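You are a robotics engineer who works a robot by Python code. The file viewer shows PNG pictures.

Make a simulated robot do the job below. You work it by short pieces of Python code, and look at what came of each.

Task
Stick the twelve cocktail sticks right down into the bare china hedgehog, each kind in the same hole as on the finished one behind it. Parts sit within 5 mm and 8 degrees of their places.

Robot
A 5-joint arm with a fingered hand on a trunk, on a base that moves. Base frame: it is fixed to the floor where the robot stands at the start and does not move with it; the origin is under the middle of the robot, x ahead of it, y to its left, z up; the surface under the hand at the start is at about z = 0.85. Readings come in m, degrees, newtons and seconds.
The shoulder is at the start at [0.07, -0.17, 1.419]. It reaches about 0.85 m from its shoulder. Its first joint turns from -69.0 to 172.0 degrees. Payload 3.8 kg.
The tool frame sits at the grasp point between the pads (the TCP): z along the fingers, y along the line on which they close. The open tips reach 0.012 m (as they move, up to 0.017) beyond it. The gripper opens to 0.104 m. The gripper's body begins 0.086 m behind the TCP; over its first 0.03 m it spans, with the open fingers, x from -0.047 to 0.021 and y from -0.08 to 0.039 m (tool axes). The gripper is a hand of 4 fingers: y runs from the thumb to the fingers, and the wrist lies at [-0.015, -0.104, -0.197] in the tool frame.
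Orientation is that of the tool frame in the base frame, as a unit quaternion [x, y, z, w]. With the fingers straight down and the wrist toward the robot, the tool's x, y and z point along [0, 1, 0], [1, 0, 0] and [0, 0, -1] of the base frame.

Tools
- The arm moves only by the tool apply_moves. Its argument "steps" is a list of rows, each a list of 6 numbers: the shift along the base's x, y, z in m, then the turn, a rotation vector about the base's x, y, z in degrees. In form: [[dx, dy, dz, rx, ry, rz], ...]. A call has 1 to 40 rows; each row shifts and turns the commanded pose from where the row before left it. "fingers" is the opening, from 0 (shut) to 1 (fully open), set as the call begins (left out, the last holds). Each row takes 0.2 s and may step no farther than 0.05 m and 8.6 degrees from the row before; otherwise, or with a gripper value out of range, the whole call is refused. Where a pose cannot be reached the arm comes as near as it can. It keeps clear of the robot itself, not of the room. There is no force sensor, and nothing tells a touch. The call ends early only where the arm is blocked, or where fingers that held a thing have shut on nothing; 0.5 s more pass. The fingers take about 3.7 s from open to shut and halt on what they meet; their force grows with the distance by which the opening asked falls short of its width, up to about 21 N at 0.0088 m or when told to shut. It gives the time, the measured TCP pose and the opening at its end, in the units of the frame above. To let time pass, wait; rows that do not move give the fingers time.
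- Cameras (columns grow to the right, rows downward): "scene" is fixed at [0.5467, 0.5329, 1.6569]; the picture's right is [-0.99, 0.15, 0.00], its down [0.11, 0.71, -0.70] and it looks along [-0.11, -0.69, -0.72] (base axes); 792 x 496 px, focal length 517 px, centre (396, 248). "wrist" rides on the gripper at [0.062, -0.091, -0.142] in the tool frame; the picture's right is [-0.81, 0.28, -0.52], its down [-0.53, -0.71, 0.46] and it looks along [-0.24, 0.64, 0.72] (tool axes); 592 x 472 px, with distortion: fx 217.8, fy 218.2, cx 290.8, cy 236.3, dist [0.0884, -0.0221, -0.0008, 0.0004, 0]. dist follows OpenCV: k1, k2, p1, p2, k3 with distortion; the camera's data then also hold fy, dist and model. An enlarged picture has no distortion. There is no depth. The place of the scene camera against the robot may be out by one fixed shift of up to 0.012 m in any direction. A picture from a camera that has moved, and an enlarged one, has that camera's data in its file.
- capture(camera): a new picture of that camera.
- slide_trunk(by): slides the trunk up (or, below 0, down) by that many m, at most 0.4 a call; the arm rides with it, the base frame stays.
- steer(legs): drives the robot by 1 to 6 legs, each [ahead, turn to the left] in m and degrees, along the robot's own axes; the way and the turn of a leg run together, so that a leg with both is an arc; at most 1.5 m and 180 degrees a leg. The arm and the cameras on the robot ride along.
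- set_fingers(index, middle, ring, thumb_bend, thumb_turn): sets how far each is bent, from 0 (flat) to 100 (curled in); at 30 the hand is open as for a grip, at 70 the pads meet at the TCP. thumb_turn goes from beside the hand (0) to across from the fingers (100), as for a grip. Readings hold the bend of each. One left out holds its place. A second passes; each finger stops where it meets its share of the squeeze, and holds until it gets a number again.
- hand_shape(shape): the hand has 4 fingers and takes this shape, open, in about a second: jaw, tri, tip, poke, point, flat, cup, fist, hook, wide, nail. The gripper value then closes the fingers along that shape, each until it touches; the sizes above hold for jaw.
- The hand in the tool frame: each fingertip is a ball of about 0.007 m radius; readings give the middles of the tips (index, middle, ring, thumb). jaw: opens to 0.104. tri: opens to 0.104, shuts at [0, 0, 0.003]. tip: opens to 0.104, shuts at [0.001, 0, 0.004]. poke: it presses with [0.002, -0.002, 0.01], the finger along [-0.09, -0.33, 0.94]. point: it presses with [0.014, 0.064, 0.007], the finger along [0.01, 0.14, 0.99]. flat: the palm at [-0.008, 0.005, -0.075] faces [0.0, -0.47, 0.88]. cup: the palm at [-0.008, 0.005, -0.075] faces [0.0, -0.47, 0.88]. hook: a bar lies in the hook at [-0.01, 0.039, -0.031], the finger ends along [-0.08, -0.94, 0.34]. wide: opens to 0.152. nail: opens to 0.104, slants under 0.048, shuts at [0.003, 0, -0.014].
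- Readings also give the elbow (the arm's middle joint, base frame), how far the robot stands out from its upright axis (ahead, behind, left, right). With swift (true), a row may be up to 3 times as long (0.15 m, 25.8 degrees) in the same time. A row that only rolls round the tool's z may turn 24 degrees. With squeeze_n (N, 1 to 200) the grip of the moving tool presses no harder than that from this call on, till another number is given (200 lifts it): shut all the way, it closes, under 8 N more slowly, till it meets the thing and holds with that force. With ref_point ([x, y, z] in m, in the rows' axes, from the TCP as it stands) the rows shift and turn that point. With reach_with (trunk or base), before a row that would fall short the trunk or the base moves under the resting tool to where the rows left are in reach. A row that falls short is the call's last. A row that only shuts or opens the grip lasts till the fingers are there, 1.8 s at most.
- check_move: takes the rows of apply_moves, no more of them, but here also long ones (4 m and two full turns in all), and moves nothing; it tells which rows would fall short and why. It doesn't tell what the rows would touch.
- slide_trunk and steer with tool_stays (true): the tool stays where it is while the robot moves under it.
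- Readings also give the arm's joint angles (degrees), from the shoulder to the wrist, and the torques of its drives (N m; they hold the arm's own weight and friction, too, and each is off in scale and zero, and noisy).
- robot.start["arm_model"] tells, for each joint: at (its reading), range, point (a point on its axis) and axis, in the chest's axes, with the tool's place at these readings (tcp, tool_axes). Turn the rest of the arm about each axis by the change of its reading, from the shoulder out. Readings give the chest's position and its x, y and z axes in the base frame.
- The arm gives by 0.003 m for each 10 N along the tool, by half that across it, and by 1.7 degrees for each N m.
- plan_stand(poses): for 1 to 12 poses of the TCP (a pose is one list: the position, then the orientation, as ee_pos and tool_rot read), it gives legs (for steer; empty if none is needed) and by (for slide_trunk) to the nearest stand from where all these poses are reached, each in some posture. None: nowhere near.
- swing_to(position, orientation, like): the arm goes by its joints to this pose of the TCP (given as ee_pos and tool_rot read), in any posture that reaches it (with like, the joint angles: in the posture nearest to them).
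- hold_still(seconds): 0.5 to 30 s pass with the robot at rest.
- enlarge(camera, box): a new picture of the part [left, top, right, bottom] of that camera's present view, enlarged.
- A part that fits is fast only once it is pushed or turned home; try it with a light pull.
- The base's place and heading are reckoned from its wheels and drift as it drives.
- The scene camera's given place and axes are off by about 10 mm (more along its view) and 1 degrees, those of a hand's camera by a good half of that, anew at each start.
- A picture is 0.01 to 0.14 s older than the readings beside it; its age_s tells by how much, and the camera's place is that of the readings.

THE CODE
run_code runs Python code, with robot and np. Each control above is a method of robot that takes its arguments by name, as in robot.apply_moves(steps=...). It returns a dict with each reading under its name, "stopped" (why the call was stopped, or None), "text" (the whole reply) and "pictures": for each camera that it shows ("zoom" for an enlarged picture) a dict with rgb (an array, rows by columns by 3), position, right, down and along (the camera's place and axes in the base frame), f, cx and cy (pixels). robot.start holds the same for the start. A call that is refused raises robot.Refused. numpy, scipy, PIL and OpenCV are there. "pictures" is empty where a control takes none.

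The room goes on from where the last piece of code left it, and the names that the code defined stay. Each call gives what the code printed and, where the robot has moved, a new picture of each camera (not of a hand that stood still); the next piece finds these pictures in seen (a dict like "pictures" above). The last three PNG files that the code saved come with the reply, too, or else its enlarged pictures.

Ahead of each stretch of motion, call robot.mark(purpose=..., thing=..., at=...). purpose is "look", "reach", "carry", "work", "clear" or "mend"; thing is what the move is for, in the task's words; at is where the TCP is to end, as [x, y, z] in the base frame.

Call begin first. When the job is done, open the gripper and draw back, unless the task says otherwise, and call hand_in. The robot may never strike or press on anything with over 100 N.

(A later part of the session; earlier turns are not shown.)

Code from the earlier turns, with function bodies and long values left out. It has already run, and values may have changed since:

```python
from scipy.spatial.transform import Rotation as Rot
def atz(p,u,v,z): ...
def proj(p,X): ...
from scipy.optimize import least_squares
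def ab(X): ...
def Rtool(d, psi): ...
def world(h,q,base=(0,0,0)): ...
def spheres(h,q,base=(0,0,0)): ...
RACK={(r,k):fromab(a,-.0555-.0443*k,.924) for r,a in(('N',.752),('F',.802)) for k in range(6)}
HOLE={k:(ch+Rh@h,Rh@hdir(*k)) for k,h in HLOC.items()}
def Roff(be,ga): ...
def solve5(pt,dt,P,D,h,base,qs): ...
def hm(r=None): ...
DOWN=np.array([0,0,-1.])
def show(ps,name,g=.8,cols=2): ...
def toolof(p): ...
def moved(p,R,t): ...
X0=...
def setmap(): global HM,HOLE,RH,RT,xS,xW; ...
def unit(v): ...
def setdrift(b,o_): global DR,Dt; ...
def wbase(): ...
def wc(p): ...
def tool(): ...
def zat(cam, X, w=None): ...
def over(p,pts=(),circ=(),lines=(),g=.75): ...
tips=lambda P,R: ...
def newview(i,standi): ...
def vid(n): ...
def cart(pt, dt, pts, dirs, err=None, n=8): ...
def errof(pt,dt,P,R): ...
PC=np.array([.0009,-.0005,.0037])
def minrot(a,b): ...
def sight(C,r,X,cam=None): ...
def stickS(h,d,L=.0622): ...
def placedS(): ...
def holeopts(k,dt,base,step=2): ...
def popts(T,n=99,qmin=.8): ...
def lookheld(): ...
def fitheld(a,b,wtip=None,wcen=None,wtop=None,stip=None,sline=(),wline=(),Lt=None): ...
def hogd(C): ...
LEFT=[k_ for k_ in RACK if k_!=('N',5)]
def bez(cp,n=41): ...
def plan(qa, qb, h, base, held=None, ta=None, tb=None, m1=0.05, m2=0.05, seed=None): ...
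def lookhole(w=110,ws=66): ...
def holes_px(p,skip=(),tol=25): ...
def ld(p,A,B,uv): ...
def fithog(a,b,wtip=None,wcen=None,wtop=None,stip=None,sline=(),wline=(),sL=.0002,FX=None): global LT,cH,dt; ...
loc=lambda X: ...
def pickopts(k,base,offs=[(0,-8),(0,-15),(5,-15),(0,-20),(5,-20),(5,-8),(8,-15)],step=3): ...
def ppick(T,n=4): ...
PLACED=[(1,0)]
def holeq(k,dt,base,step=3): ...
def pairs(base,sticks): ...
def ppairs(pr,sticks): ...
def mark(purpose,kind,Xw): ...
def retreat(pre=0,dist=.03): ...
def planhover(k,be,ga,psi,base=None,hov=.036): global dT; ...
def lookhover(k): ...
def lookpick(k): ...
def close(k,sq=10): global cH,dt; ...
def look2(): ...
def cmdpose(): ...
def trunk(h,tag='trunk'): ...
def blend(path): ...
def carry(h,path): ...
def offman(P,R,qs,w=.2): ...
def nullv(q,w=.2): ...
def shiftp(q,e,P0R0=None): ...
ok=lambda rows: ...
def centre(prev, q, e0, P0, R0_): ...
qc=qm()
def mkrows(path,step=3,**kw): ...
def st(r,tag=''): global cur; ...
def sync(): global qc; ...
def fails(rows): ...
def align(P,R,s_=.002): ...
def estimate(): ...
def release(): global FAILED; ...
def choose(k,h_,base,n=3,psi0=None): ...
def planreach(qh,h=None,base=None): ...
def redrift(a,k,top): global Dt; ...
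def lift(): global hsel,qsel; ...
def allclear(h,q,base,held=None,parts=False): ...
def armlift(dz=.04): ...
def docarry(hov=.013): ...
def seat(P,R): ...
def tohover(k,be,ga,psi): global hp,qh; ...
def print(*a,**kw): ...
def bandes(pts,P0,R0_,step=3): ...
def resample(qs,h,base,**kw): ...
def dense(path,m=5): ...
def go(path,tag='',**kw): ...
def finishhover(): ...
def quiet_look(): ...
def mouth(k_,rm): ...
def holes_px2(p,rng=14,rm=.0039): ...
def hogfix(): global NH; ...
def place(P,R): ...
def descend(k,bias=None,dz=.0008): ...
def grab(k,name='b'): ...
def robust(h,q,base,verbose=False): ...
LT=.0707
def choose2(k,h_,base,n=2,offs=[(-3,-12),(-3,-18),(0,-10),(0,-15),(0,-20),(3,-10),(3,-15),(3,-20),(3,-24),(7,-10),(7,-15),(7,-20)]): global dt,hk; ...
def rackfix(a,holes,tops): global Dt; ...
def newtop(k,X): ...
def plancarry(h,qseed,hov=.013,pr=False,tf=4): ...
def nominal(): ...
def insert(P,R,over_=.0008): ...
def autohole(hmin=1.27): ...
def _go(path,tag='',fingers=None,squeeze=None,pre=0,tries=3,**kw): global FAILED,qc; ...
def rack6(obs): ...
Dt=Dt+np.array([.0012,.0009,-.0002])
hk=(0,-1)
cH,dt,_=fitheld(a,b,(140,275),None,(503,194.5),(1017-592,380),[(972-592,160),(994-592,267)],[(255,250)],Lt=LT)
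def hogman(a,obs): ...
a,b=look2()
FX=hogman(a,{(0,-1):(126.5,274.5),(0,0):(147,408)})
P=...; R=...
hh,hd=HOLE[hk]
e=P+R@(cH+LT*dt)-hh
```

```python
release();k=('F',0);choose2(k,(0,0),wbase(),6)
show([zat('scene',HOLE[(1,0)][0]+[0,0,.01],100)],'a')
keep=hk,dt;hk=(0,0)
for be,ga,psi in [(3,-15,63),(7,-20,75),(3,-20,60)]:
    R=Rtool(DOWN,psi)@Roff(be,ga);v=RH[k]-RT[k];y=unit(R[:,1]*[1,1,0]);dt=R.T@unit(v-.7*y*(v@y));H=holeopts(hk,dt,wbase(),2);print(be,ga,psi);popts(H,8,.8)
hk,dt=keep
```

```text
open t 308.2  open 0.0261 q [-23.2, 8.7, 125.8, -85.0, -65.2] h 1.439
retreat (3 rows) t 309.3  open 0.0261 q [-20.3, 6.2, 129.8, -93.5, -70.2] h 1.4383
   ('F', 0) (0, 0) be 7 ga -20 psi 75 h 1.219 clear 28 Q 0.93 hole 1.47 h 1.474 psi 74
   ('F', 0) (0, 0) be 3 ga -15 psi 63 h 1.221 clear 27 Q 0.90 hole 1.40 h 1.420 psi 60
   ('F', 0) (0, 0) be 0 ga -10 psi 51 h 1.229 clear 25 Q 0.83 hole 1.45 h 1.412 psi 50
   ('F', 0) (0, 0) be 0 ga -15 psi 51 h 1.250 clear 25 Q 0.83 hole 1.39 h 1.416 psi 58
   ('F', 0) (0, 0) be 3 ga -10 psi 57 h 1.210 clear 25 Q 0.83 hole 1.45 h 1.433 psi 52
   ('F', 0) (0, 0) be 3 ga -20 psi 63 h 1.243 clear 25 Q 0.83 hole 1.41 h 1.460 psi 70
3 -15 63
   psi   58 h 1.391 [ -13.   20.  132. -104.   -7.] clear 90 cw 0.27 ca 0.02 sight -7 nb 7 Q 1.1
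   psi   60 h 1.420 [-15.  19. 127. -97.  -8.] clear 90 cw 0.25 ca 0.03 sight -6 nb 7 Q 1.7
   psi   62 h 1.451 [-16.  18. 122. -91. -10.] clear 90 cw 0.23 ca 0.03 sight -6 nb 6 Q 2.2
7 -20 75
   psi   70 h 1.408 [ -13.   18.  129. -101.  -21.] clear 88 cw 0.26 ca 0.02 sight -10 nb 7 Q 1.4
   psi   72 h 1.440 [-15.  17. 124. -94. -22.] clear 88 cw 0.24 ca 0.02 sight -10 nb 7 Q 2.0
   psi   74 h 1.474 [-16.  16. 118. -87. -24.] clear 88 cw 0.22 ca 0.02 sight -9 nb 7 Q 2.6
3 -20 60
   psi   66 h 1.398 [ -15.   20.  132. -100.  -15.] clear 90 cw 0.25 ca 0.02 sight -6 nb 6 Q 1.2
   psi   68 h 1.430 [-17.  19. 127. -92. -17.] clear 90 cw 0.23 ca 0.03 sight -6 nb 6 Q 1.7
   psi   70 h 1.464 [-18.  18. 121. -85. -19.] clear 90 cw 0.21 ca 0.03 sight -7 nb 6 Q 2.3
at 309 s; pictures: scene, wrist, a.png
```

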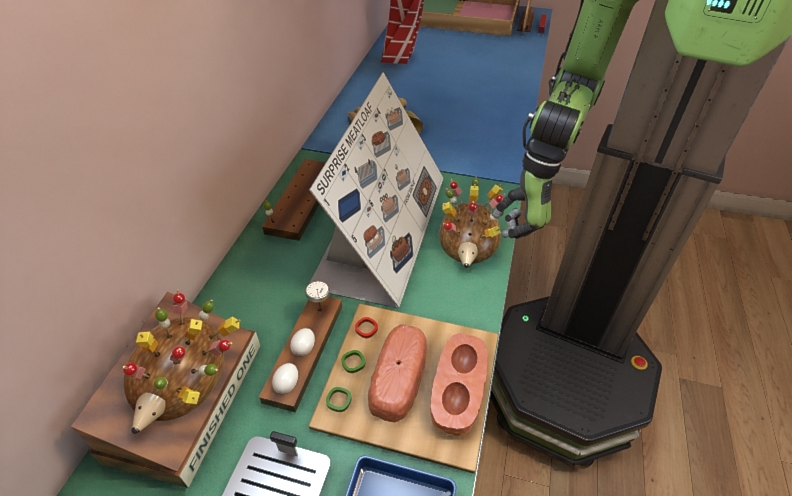

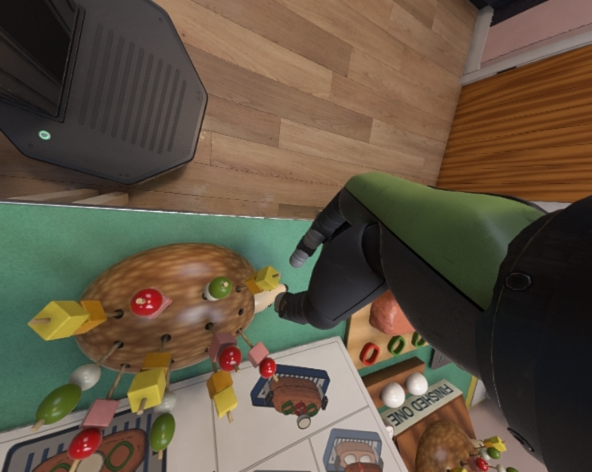

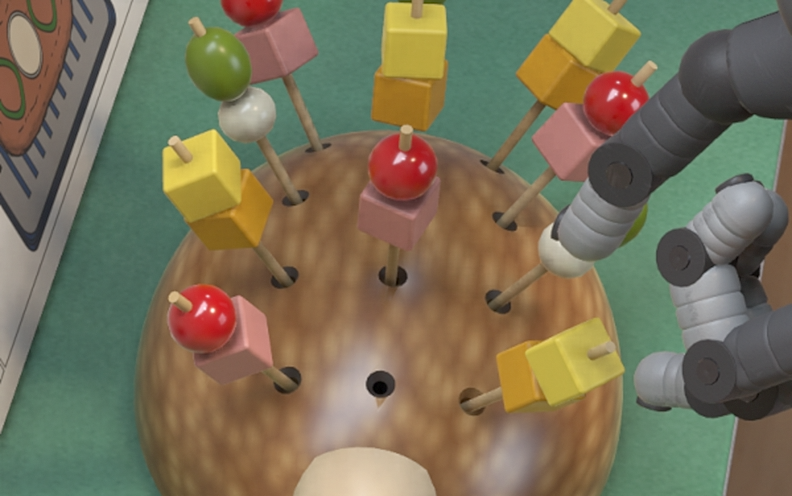

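```python
keep=hk,dt;hk=(0,0);hh,hd=HOLE[hk];Cp,rp=placedS()
def wsight(h,q):
    p,R,_=world(h,q,wbase());c=p+R@np.array([.062,-.091,-.142]);u=unit(hh-c);w=Cp-c;return ((np.linalg.norm(w-np.outer(w@u,u),axis=1)-rp).min()*1000).round(1)
for be,ga,psi in [(3,-15,63),(7,-20,75),(3,-20,60),(0,-10,51),(0,-15,51),(5,-17,69),(7,-15,72)]:
    R=Rtool(DOWN,psi)@Roff(be,ga);v=RH[k]-RT[k];y=unit(R[:,1]*[1,1,0]);dt=R.T@unit(v-.7*y*(v@y));H=holeopts(hk,dt,wbase(),2);print(be,ga,psi,dt)
    for r in H[(H[:,-1]>1)&(H[:,1]<1.48)]:
        o=[]
        for s_ in(.013,.004,-.023):
            q,e=solve5(cH+LT*dt,dt,hh+s_*hd,-hd,r[1],wbase(),r[2:7]);o.append(float(wsight(r[1],q)))
        print('   psi',r[0],'h %.3f'%r[1],o,'Q %.1f'%r[-1])
hk,dt=keep
T=pickopts(k,wbase(),[(3,-15),(5,-17),(7,-20),(3,-20)])
for r in T[T[:,-1]>.8]:print('be %d ga %d psi %d h %.3f'%tuple(r[:4]),r[4:9].round(0),r[9:].round(2))
```

```text
3 -15 63 [0.2958 0.0376 0.9545]
   psi 58.0 h 1.391 [11.1, 10.6, 8.9] Q 1.1
   psi 60.0 h 1.420 [11.6, 11.1, 9.6] Q 1.7
   psi 62.0 h 1.451 [12.1, 11.7, 10.4] Q 2.2
7 -20 75 [0.3847 0.1098 0.9165]
   psi 70.0 h 1.408 [12.0, 11.6, 10.3] Q 1.4
   psi 72.0 h 1.440 [12.6, 12.2, 11.1] Q 2.0
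   psi 74.0 h 1.474 [13.2, 12.9, 11.9] Q 2.6
3 -20 60 [0.3755 0.037  0.9261]
   psi 66.0 h 1.398 [11.4, 11.0, 9.8] Q 1.2
   psi 68.0 h 1.430 [12.1, 11.7, 10.7] Q 1.7
   psi 70.0 h 1.464 [12.8, 12.4, 11.5] Q 2.3
0 -10 51 [ 0.2008 -0.0168  0.9795]
   psi 48.0 h 1.384 [10.9, 10.4, 8.6] Q 1.0
   psi 50.0 h 1.412 [11.4, 10.8, 9.2] Q 1.5
   psi 52.0 h 1.440 [11.8, 11.3, 9.8] Q 1.9
   psi 54.0 h 1.471 [12.3, 11.9, 10.5] Q 2.5
0 -15 51 [ 0.2854 -0.0168  0.9583]
   psi 56.0 h 1.386 [10.8, 10.3, 8.7] Q 1.0
   psi 58.0 h 1.416 [11.3, 10.9, 9.5] Q 1.5
   psi 60.0 h 1.447 [11.9, 11.5, 10.3] Q 2.0
5 -17 69 [0.333  0.0737 0.94  ]
   psi 64.0 h 1.414 [11.7, 11.2, 9.8] Q 1.5
   psi 66.0 h 1.444 [12.2, 11.8, 10.5] Q 2.1
   psi 68.0 h 1.477 [12.8, 12.4, 11.3] Q 2.7
7 -15 72 [0.3013 0.1091 0.9473]
   psi 62.0 h 1.417 [11.9, 11.4, 9.7] Q 1.3
   psi 64.0 h 1.447 [12.3, 11.9, 10.4] Q 1.9
   psi 66.0 h 1.478 [12.8, 12.4, 11.0] Q 2.6
be 3 ga -15 psi 60 h 1.230 [-57. 108.  50.  30.  94.] [28.   14.    0.77 -0.37  0.9 ]
be 3 ga -15 psi 63 h 1.221 [-56. 107.  49.  34.  91.] [27.   13.    0.75 -0.34  0.9 ]
be 5 ga -17 psi 66 h 1.225 [-57. 108.  49.  33.  88.] [29.   14.    0.79 -0.36  0.86]
be 5 ga -17 psi 69 h 1.217 [-57. 108.  48.  37.  86.] [27.   13.    0.77 -0.33  0.9 ]
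be 7 ga -20 psi 72 h 1.227 [-57. 108.  50.  34.  81.] [29.   14.    0.83 -0.39  0.85]
be 7 ga -20 psi 75 h 1.219 [-57. 108.  48.  37.  79.] [28.   13.    0.8  -0.35  0.93]
be 7 ga -20 psi 78 h 1.210 [-56. 108.  47.  40.  76.] [25.   13.    0.78 -0.32  0.83]
be 3 ga -20 psi 60 h 1.250 [-57. 107.  56.  21.  90.] [25.   14.    0.86 -0.48  0.83]
be 3 ga -20 psi 63 h 1.243 [-56. 106.  55.  24.  87.] [25.   14.    0.85 -0.46  0.83]
be 3 ga -20 psi 66 h 1.237 [-55. 106.  54.  27.  84.] [25.   14.    0.83 -0.42  0.83]
at 309 s; pictures: none, as the robot has not moved
```

```python
tohover(k,3,-15,62);a=lookhover(k)
a3=zat('wrist',RH[('N',2)]*.5+RH[('F',2)]*.5,290);show([over(a3,list(RH.values())+[RT[x] for x in LEFT],g=.6)],'b');print({x:proj(a3,RH[x])[0].round(1).tolist() for x in RH},proj(a3,RT[k]))
```

```text
grasp 1.224 [-56.4 107.5  49.4  32.6  92.4] hover [-53.8 107.8  43.3  45.2  84.1] 0.0 clear [ 0.028 14.   ] (39, 20)
plan: length 0.64, clear env/hog/self [39. 15. 22.] at [80  0  1] zmax 1.178
   band [ 0.8  0.3  1.3  0.3 -0.1 -0.1 -1.  -1.2 -1.6 -1.8]
to hover (26 rows) t 315.1  open 0.0261 q [-53.6, 107.6, 43.8, 44.9, 83.9] h 1.4371
trunk t 318.1  open 0.0261 q [-53.8, 107.8, 43.6, 45.0, 84.4] h 1.2252
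pinch - item [0.0001 0.0012 0.0347]
pred top [[381.8 222.8]] holes {('N', 0): [-3.0, 116.0], ('N', 1): [-163.4, 309.8], ('F', 0): [182.1, 263.4], ('F', 1): [61.4, 459.6]}
{('N', 0): [387.7, 45.8], ('N', 1): [317.1, 131.2], ('N', 2): [221.6, 246.5], ('N', 3): [85.4, 411.1], ('N', 4): [-124.8, 665.0], ('N', 5): [-491.2, 1107.8], ('F', 0): [469.2, 110.7], ('F', 1): [416.1, 197.1], ('F', 2): [346.2, 310.7], ('F', 3): [250.3, 466.8], ('F', 4): [110.3, 694.4], ('F', 5): [-113.1, 1057.7]} [[557.216   92.8241]]
at 318 s; pictures: scene, wrist, a.png, b.png
```

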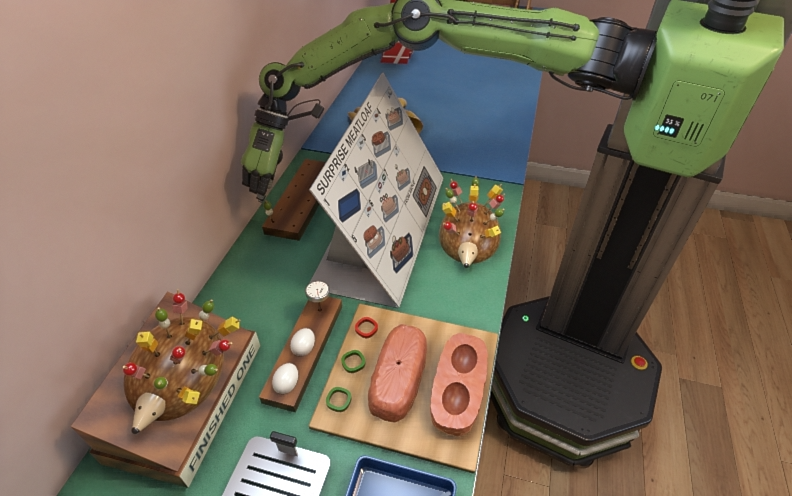

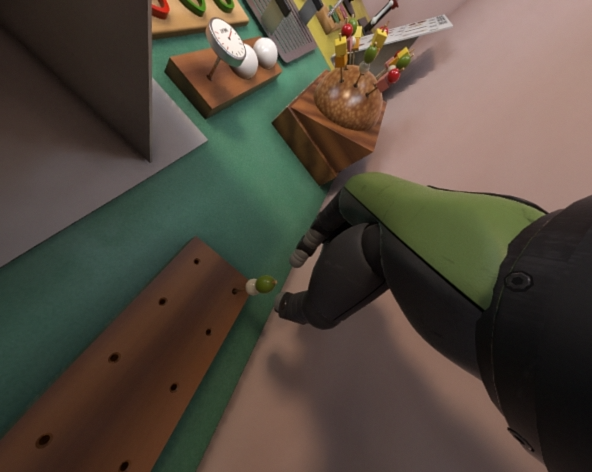

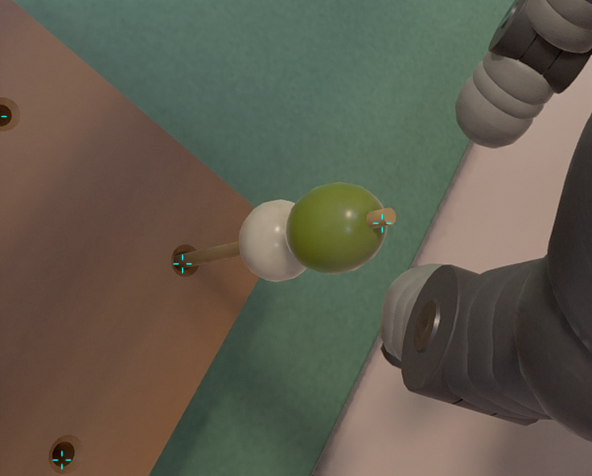

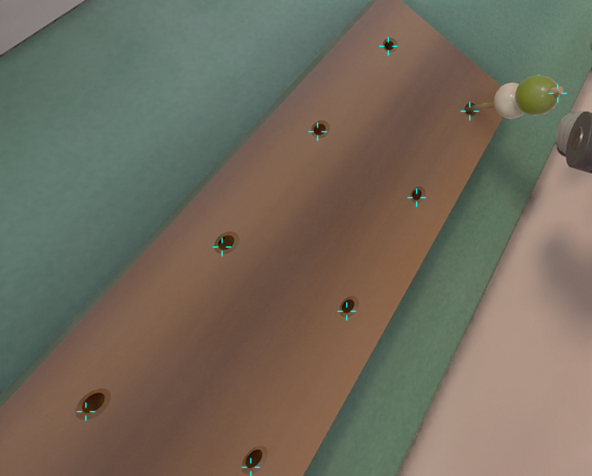

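```python
obs=[(a,RH[('F',0)],(185.5,261),1),(a,RH[('F',1)],(65,453.5),1),(a,RT[k],(389,216.5),1)]
obs+=[(a3,RH[x],uv,.8) for x,uv in {('N',0):(390,45),('N',1):(320,129.5),('N',2):(226,242.5),('N',3):(93,403.5),('F',2):(348.5,306.5),('F',3):(254.5,459.5)}.items()]
x=rack6(obs);print(RT[k]-atz(a,389,216.5,RT[k][2]))
b=zat('scene',RACK[k]+[0,0,.005],70);P,R=tool();ft=P+np.array(cur['fingertips'])@R.T
show([over(b,[RT[x_] for x_ in LEFT]+list(RH.values()),[(ft[0],.0073),(ft[3],.0073)],g=.7)],'b')
```

```text
rack6 [-1.5 -1.3  0.9  3.4 -6.7  3.3] [ 0.1 -1.3  1.5 -0.2 -2.9  1.7  0.7 -1.   1.1 -1.5  0.8 -0.7 -1.   0.7  1.1  0.   0.1  1.3 -0.4 -0.3  0.4  0.4 -0.8  0.4] [0.2832 0.1609 0.3767 3.4086 4.5412 1.7756]
[-0.0015 -0.0015  0.    ]
at 318 s; pictures: b.png
```

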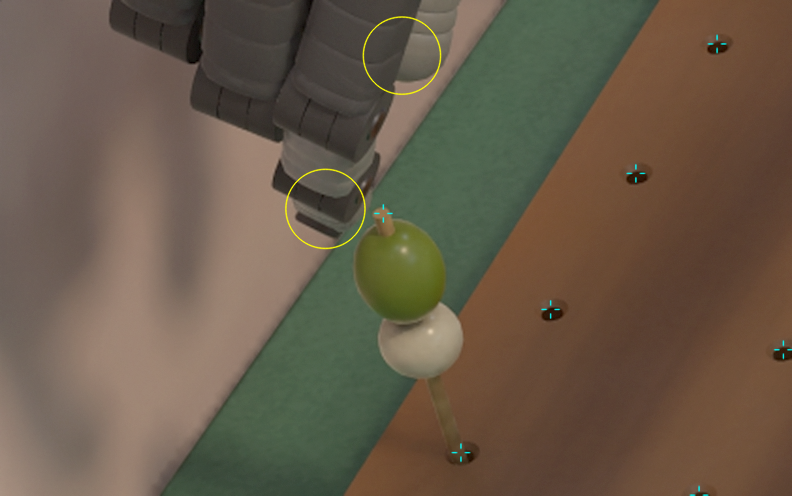

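```python
Dt=Dt+np.array([-.0016,-.0013,.0007]);descend(k)
P,R=tool();e=R.T@(P+R@PC-RACK[k]);a=zat('wrist',RACK[k]-[0,0,.008],110);b=zat('scene',RACK[k]-[0,0,.008],60)
show([over(a,[RT[k],RH[k],P+R@PC],[(P+R@PC,.009)],g=.65),over(b,[],g=.65)],'b',.9);print('pinch - item',e,proj(a,[RT[k],RH[k]]))
```

```text
clear [ 0.028 14.   ]
down (4 rows) t 319.3  open 0.0261 q [-56.4, 107.4, 49.7, 32.4, 92.4] h 1.2252
pinch - item [ 0.0017 -0.0029  0.0007] [[399.8582 217.1111]
 [131.7669 278.3133]]
at 319 s; pictures: scene, wrist, b.png
```

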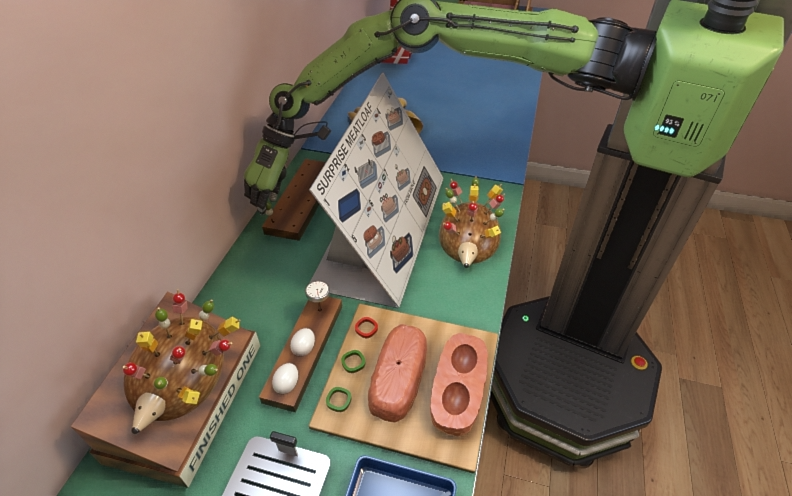

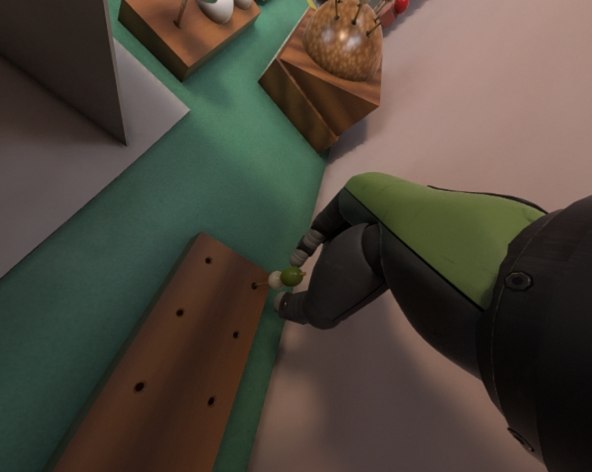

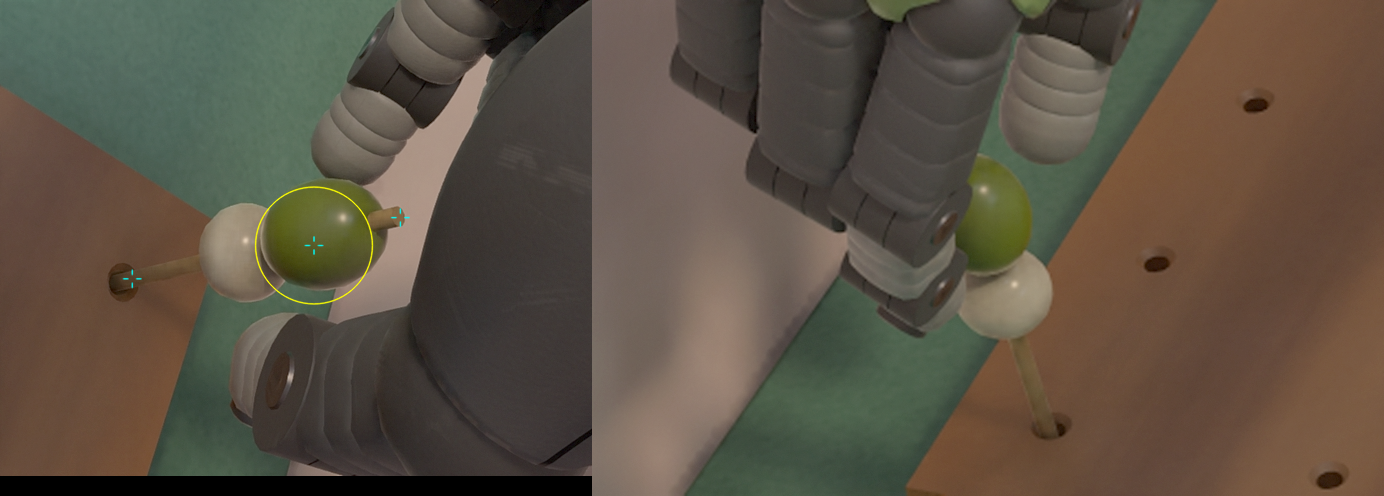

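```python
a3=zat('wrist',RH[('N',1)]*.5+RH[('F',1)]*.5,230);show([over(a3,list(RH.values())+[RT[x] for x in LEFT],g=.6)],'a');print({x:proj(a3,RH[x])[0].round(1).tolist() for x in RH},proj(a3,RT[k]))
ft=P+np.array(cur['fingertips'])@R.T;print(cur['fingertips'])
show([over(b,[RT[x_] for x_ in LEFT]+list(RH.values()),[(ft[0],.0073),(ft[3],.0073),(RACK[k],.008)],g=.7)],'b')
```

```text
{('N', 0): [280.3, 78.2], ('N', 1): [211.7, 212.0], ('N', 2): [119.0, 393.0], ('N', 3): [-13.2, 651.1], ('N', 4): [-217.1, 1049.1], ('N', 5): [-572.6, 1743.2], ('F', 0): [398.8, 145.7], ('F', 1): [354.5, 271.1], ('F', 2): [296.9, 434.2], ('F', 3): [219.0, 654.8], ('F', 4): [107.7, 969.8], ('F', 5): [-64.1, 1456.2]} [[531.8241 115.2891]]
[[0.0003, 0.0199, 0.005], [-0.0082, -0.0035, -0.0469], [-0.025, -0.007, -0.056], [0.0005, -0.0209, 0.0029]]
at 319 s; pictures: a.png, b.png
```

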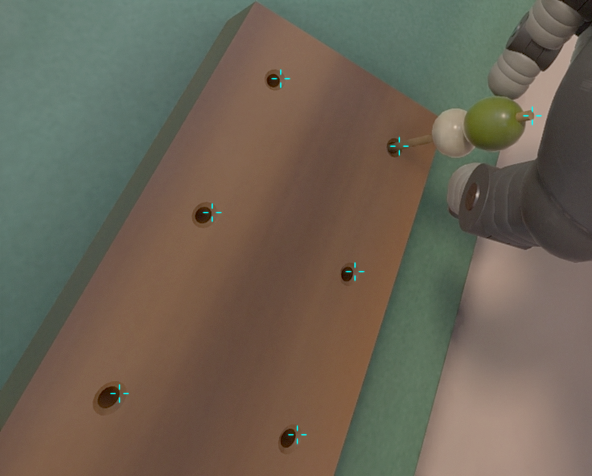

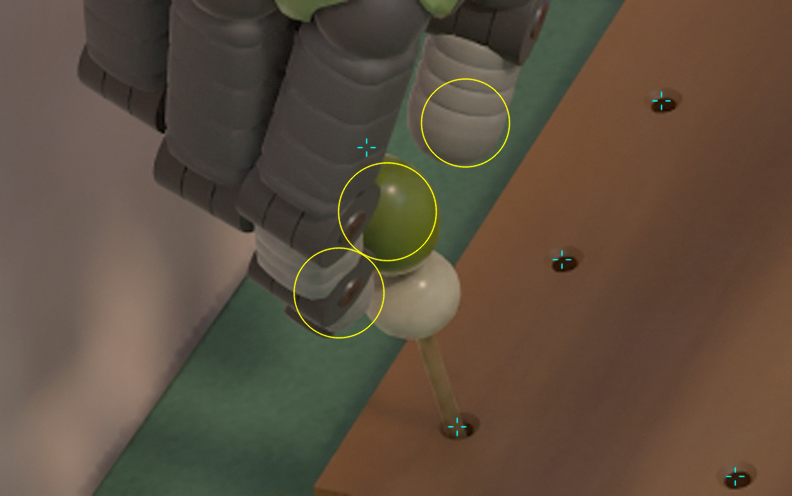

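```python
obs=[(a,RH[k],(123,282),1),(a,RT[k],(400,215.5),1)]+[(a3,RH[x],uv,.8) for x,uv in {('N',0):(274,79),('N',1):(204,214),('N',2):(109.5,397.5),('F',1):(348,273.5),('F',2):(288.5,439)}.items()]
x=rack6(obs);Dt=Dt+x[:3];P,R=tool();e=R.T@(P+R@PC-RACK[k]);print(e);assert abs(e[0])<.0015
close(k,4.5);print(cur['fingertips']);hk=(0,0);lift();a,b=look2()
```

```text
rack6 [  1.6   0.3  -0.7   6.2 -15.9   5.4] [ 0.2 -1.6 -2.8  1.6  1.6 -2.   0.9 -1.4 -1.5  0.8  1.7  0.2  2.1  1.5  0.4  0.1 -0.4  0.8 -2.   0.7] [0.2629 0.1163 0.2998 2.9782 4.6692 2.1715]
[ 0.0007 -0.0018  0.0017]
close t 320.8  open 0.0102 q [-56.3, 107.4, 49.8, 32.4, 92.3] h 1.2252
dt [0.2883 0.0368 0.9568]
[[0.0007, 0.0116, 0.0042], [-0.0079, -0.0034, -0.0531], [-0.0254, -0.007, -0.0614], [-0.0006, -0.0162, 0.0025]]
score 0.85 robust 1.29   psi   59 h 1.412 [ -14.   20.  129. -100.   -7.] clear 90 cw 0.25 ca 0.02 sight -6 nb 7 Q 1.5
score 0.84 robust 1.28   psi   60 h 1.427 [-15.  19. 126. -96.  -8.] clear 90 cw 0.25 ca 0.03 sight -6 nb 7 Q 1.8
lift t 323.5  open 0.0101 q [-56.3, 107.4, 49.8, 32.3, 92.3] h 1.4111
pred wrist tip,top [[143.0, 268.8], [511.9, 199.2]] scene tip, mid [[1027.5, 390.0], [972.0, 191.5]] torq [11.64, 9.93, -5.87, -0.14, 0.12]
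at 323 s; pictures: scene, wrist, a.png
```

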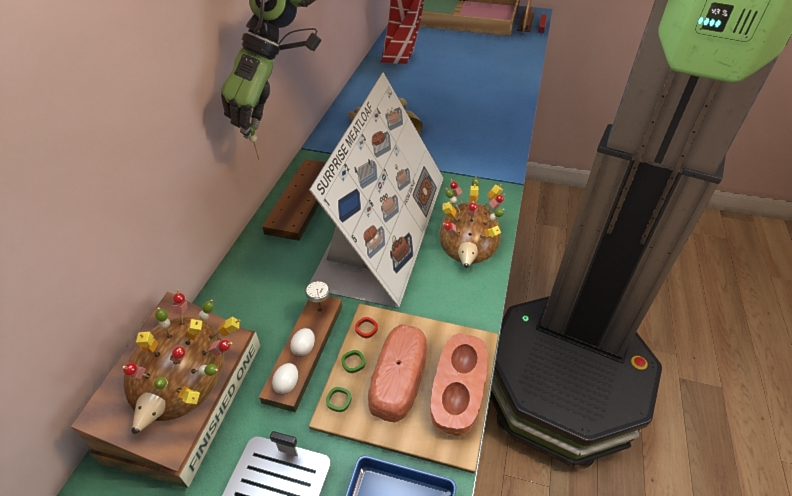

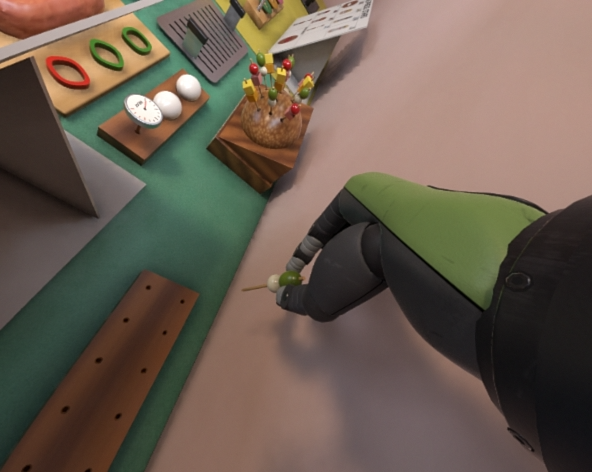

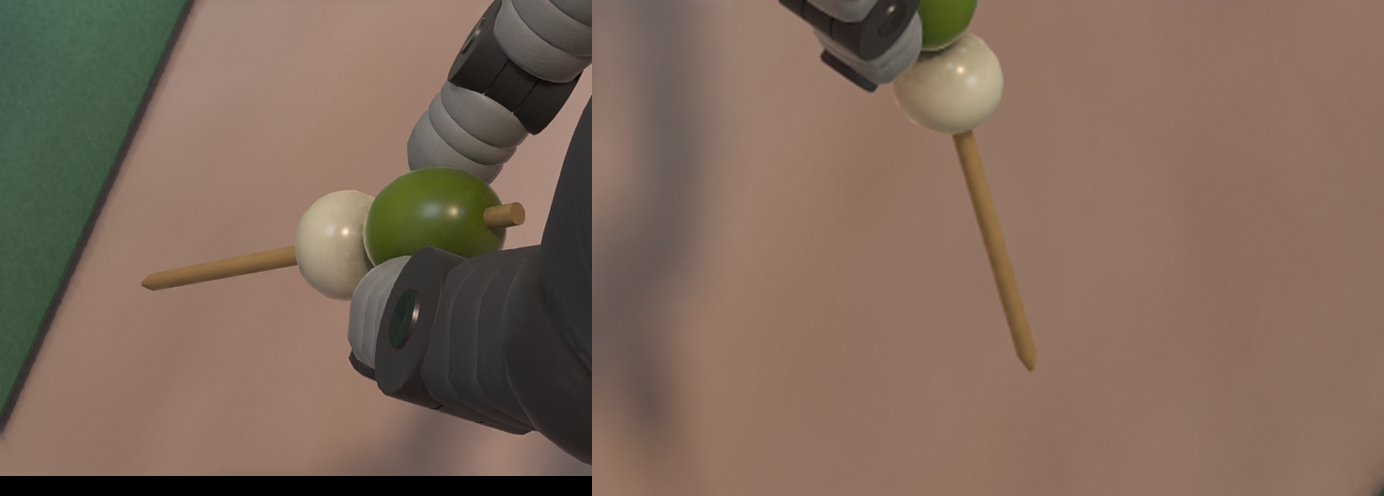

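```python
cH,dt,_=fitheld(a,b,(140.5,283.5),None,(518,213),(1032-592,371),[(963-592,138),(995-592,247)],[(285,258.5)],Lt=LT)
rb=robust(hm(),qsel,wbase(),True);print(rb,cur['fingertips']);assert np.min(rb)>.6
docarry(hov=.015);a,b=look2()
```

```text
held c [-0.0005 -0.002   0.0027] d [0.2961 0.021  0.9549] L 0.0708 scene off [ 1.3 -7.1] sd [0.0036 0.0032 0.0001] res [-1.4 -1.5 -1.   0.2 -0.9  0.   0.3  0.8 -0.2  0.4  0.3  0.1  0.5 -0.2  1.3]
[2.0066 3.3709 1.4821 3.8879] [[0.0007, 0.0116, 0.0042], [-0.0075, -0.0036, -0.0554], [-0.0248, -0.0051, -0.0632], [-0.0006, -0.0162, 0.0025]]
home [-17.  19. 127. -95.  -8.] [0.075 0.008 0.061] hover [ -12.   19.  131. -103.   -9.] [0.111 0.031 0.06 ] 31
plan: length 0.72, clear env/hog/self [32. 13. 60.] at [ 0 80 79] zmax 1.184
   band [ 0.8  0.5  0.2  0.2 -0.1 -0.1 -0.3  0.  -1.3 -0.4  0.3 -0.2]
carry (33 rows) t 330.5  open 0.0093 q [-12.3, 19.1, 131.0, -102.9, -8.4] h 1.4112
pred wrist tip,top [[139.1, 269.7], [516.4, 198.7]] scene tip, mid [[977.6, 316.7], [992.1, 220.6]] torq [4.97, 3.92, 7.99, 0.26, 0.12]
at 331 s; pictures: scene, wrist, a.png
```

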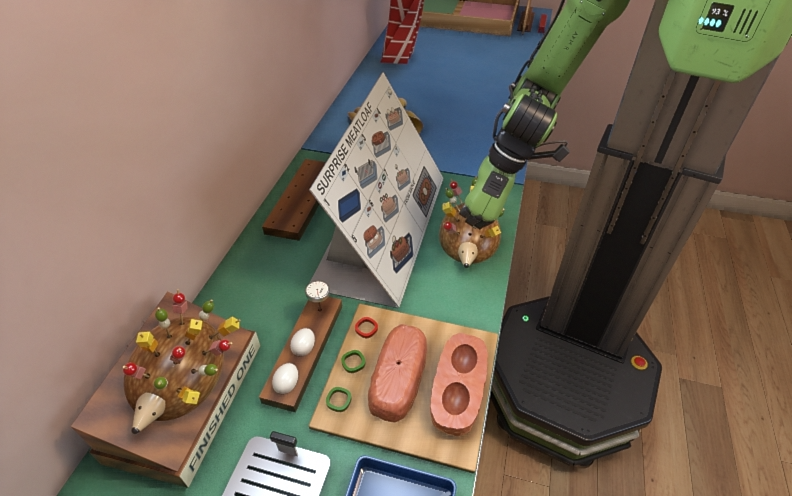

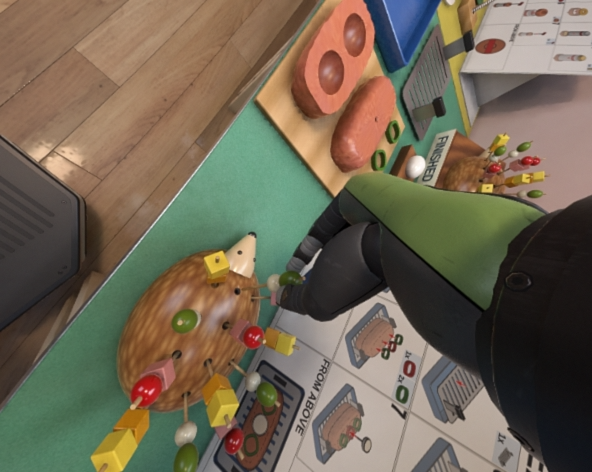

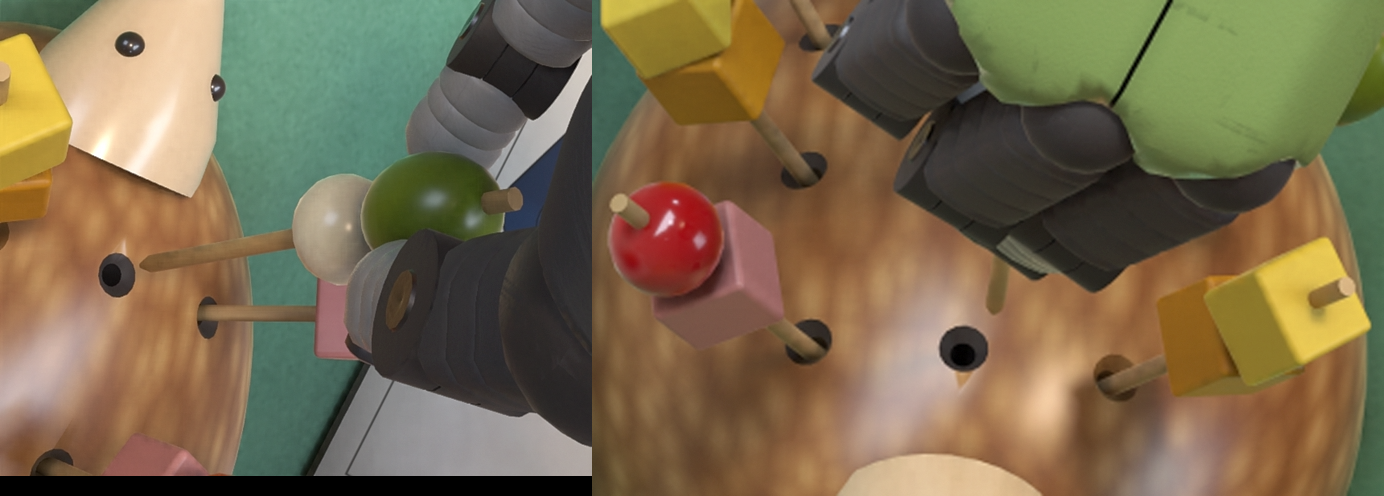

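```python
FX=hogman(a,{(0,0):(117,274.5),(0,1):(207.5,317)})
P,R=fithog(a,b,(138.5,264),None,(515,199),(994-592,315),[(1000.5-592,268)],[(283,240)],FX=FX)
hh,hd=HOLE[hk];e=P+R@(cH+LT*dt)-hh;assert e@hd>.006 and np.linalg.norm(e-(e@hd)*hd)<.008
align(P,R,.004);a,b=look2()
```

```text
hogman [-1.1 -0.3  0.2] [-0.5 -0.2  0.5  0.2]
held c [ 0.0004 -0.0029  0.0013] d [0.2976 0.0361 0.954 ] turned 0.9 L 0.0707 res [ 0.7 -0.8 -1.2 -0.3  0.   0.2 -0.  -0.7 -0.1  0.3  0.4 -0.8 -0.5  0.3  0.8]
tip over hole 12.3 mm, lateral [-3.9  0.5  0.3] angle 0.9
align (3 rows) t 331.3  open 0.0093 q [-12.0, 19.3, 129.2, -102.2, -8.7] h 1.4112
pred wrist tip,top [[139.5, 266.9], [516.8, 202.6]] scene tip, mid [[978.3, 315.4], [992.7, 220.6]] torq [4.46, 5.15, 7.46, 0.27, 0.15]
at 331 s; pictures: scene, wrist, a.png
```

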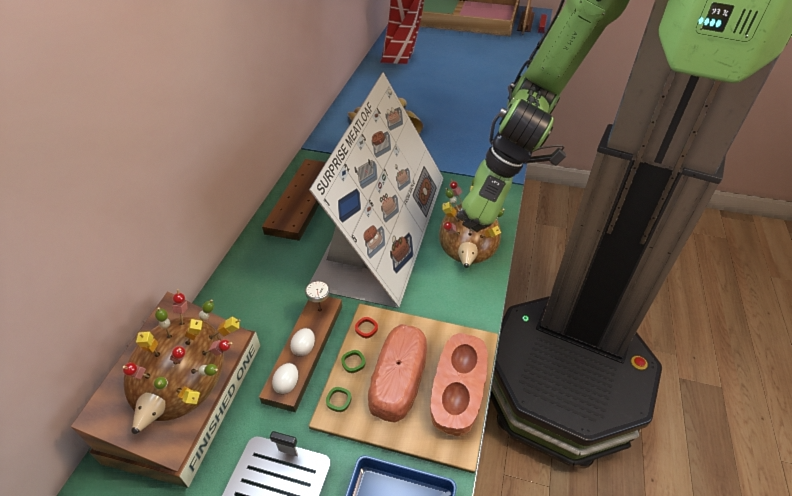

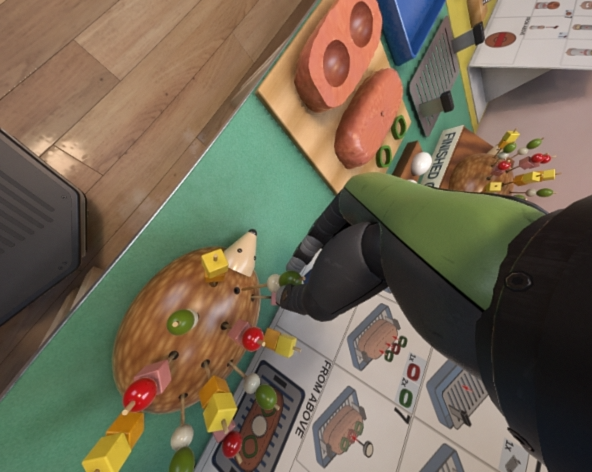

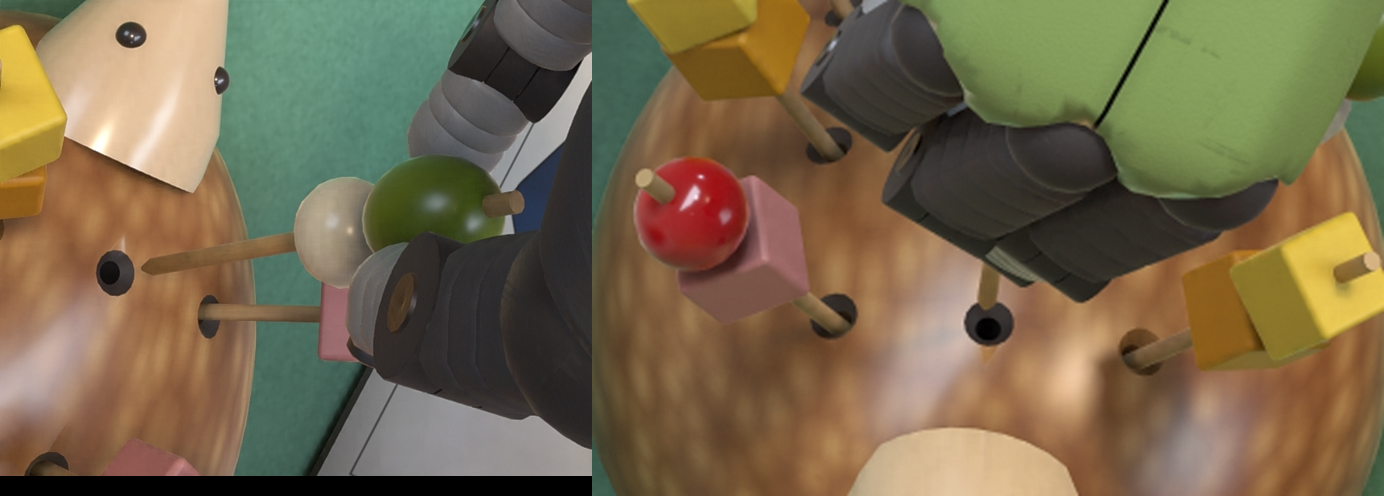

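```python
FX=hogman(a,{(0,0):(115,272.5),(0,1):(209,316)})
P,R=fithog(a,b,(140,267.5),None,(516.5,202),(986.5-592,312),[(991-592,272)],[(285,244)],FX=FX)
hh,hd=HOLE[hk];e=P+R@(cH+LT*dt)-hh;assert np.linalg.norm(e-(e@hd)*hd)<.002
seat(P,R)
```

```text
hogman [-2.2 -1.8 -0.2] [ 0.  -0.1 -0.1  0.1]
held c [-0.     -0.0024  0.0022] d [0.2999 0.0342 0.9533] turned 0.2 L 0.0707 res [-0.3  0.4  0.7  0.2  0.  -0.  -0.  -0.4 -0.2 -0.   0.8 -0.8 -1.5  0.1  1.4]
tip over hole 6.2 mm, lateral [ 0.8  0.3 -0.2] angle 0.1
clear [0.075 0.008 0.06 ]
insert (8 rows) t 333.3  open 0.0093 q [-16.2, 19.6, 126.8, -95.4, -8.3] h 1.4113
hogfix 0 3 holes [-1.7 -0.4 -0.1] res 0.3
est: tip over hole -23.5 mm, lateral [-0.4 -0.5  0.2] angle 0.1
slid px [2 1] 0.85
at 333 s; pictures: scene, wrist, b.png
```

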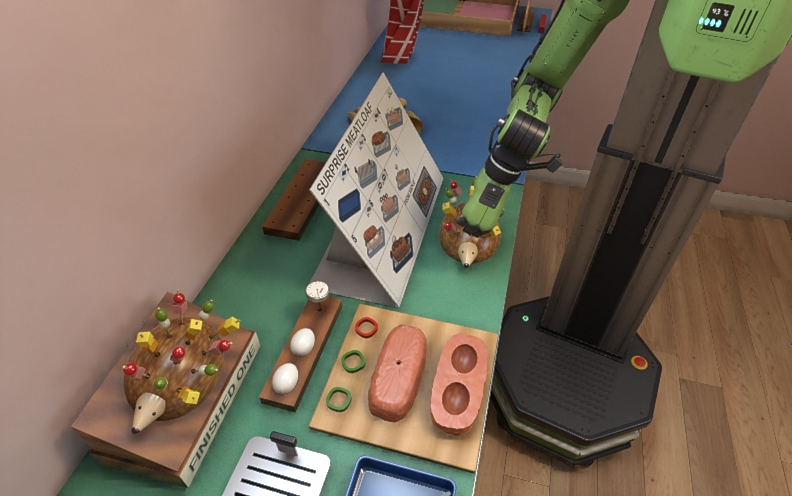

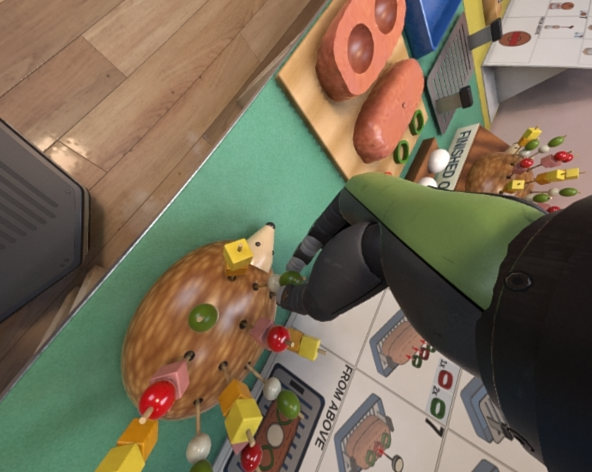

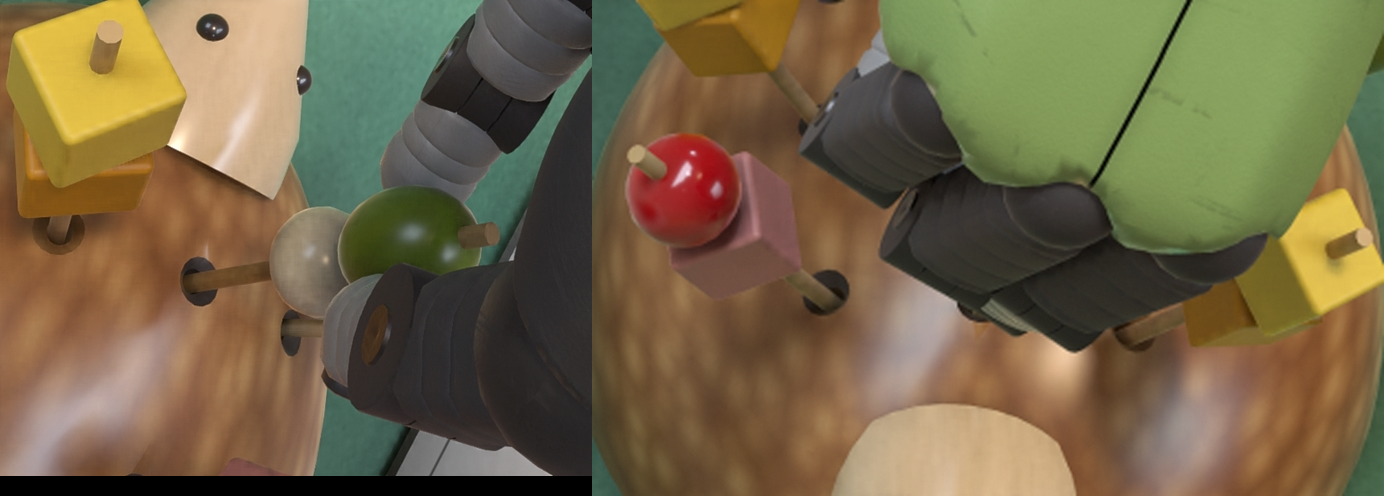

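```python
release()
FX=hogfix();TOP={h_:HOLE[h_][0]+.0621*HOLE[h_][1] for h_ in HOLE}
w1=moved(zat('wrist',np.mean([TOP[h_] for h_ in HOLE if h_[0]<2],0)-[0,0,.015],165),*FX);w2=moved(zat('wrist',np.mean([TOP[h_] for h_ in HOLE if h_[0]>=2],0)-[0,0,.015],230),*FX)
show([over(w1,list(TOP.values())+[HOLE[h_][0] for h_ in HOLE]),over(w2,list(TOP.values())+[HOLE[h_][0] for h_ in HOLE])],'a',1.2)
print(PLACED,len(PLACED))
Pm,Rm,_=world(hm(),qc,wbase());print(ab(Pm),qc)
```

```text
open t 334.7  open 0.027 q [-16.3, 19.6, 126.7, -95.4, -8.3] h 1.4112
retreat (3 rows) t 335.8  open 0.0274 q [-12.5, 19.3, 129.4, -101.7, -9.1] h 1.4112
hogfix 0 0 holes [0. 0. 0.] res 0.0
[(1, 0), (1, 1), (0, 1), (2, -1), (3, 1), (3, -1), (3, 0), (2, 1), (2, 0), (1, -1), (0, -1), (0, 0)] 12
[ 0.3661 -0.0684  0.9729] [ -12.2605   19.2194  129.5322 -102.0846   -8.9422]
at 336 s; pictures: scene, wrist, a.png
```

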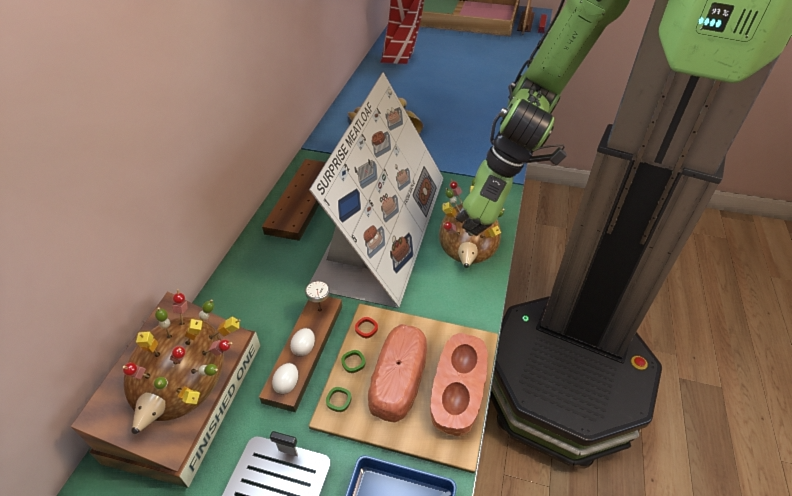

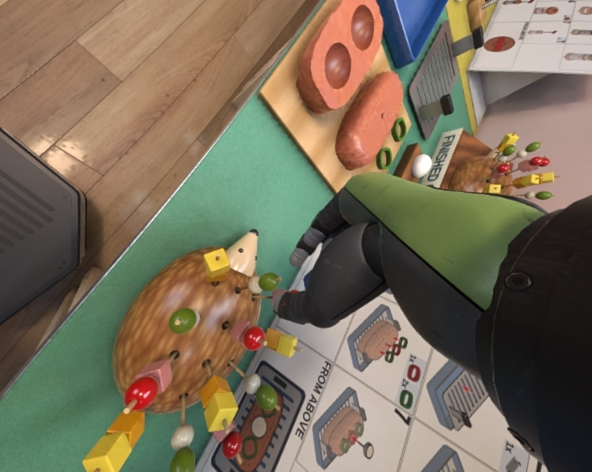

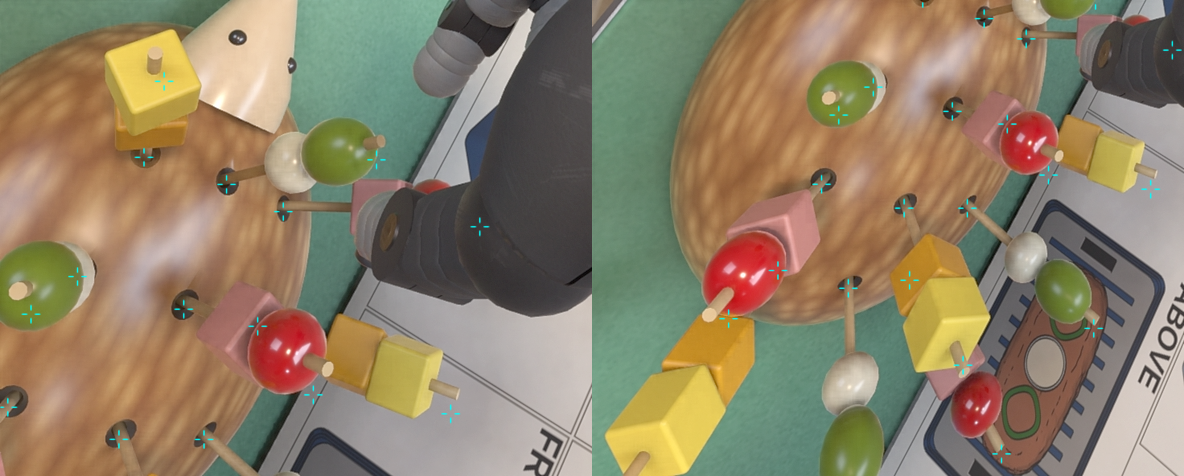

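```python
cam=np.array([0.5467,0.5329,1.6569]);TP=np.array(list(TOP.values()))
def blk(q):
    C,r=spheres(hm(),q,wbase());U=TP-cam;U/=np.linalg.norm(U,axis=1)[:,None];w=C-cam
    return (np.linalg.norm(w[:,None]-(w@U.T)[:,:,None]*U,axis=2)-r[:,None]).min()
def f(q):
    p,R,_=world(hm(),q,wbase());c=allclear(hm(),q,wbase(),None,1)
    return np.r_[(q-qc)*.01,50*max(0,.012-blk(q)),50*max(0,.12-c[1]),50*max(0,.10-c[0]),50*max(0,.06-c[2]),max(0,q[2]-134)*.3,(ab(p)-[.33,-.09,1.12])*3]
r=least_squares(f,qc+[0,10,0,15,0],x_scale=10);qe=r.x;print(qe.round(1),ab(world(hm(),qe,wbase())[0]),np.round(allclear(hm(),qe,wbase(),None,1),3),blk(qe))
sync();path,c=planreach(qe);print(c)
p,R,_=world(hm(),qe,wbase());cw=p+R@np.array([.062,-.091,-.142]);v=X0['hog'][:3]+[0,0,.04]-cw;v=R.T@v
print('hog in wrist px',290.8+217.8*(v@[-0.81,0.28,-0.52])/(v@[-0.24,0.64,0.72]),236+218*(v@[-0.53,-0.71,0.46])/(v@[-0.24,0.64,0.72]),R[:,2])
```

```text
[ -7.6  22.  135.4 -82.8 -61.7] [0.411  0.0414 1.0756] [0.147 0.117 0.068] -0.016231294024235572
plan: length 0.16, clear env/hog/self [101.  12.  60.] at [0 0 2] zmax 1.076
   [ -12.   19.  129. -102.   -9.] [ 0.3667 -0.0691  0.9716]
   [ -11.   20.  131. -101.  -16.] [ 0.3726 -0.0535  0.9875]
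   [-10.  20. 133. -96. -28.] [ 0.3838 -0.0275  1.0091]
   [-10.  21. 134. -91. -40.] [ 0.3939 -0.0023  1.0322]
   [ -9.  21. 135. -87. -50.] [0.4023 0.0189 1.0529]
   [ -8.  22. 135. -83. -62.] [0.411  0.0414 1.0756]
[0.1012 0.0122 0.0602]
hog in wrist px -356.147305773255 135.42563045881502 [ 0.8468 -0.1177 -0.5187]
at 336 s; pictures: none, as the robot has not moved
```

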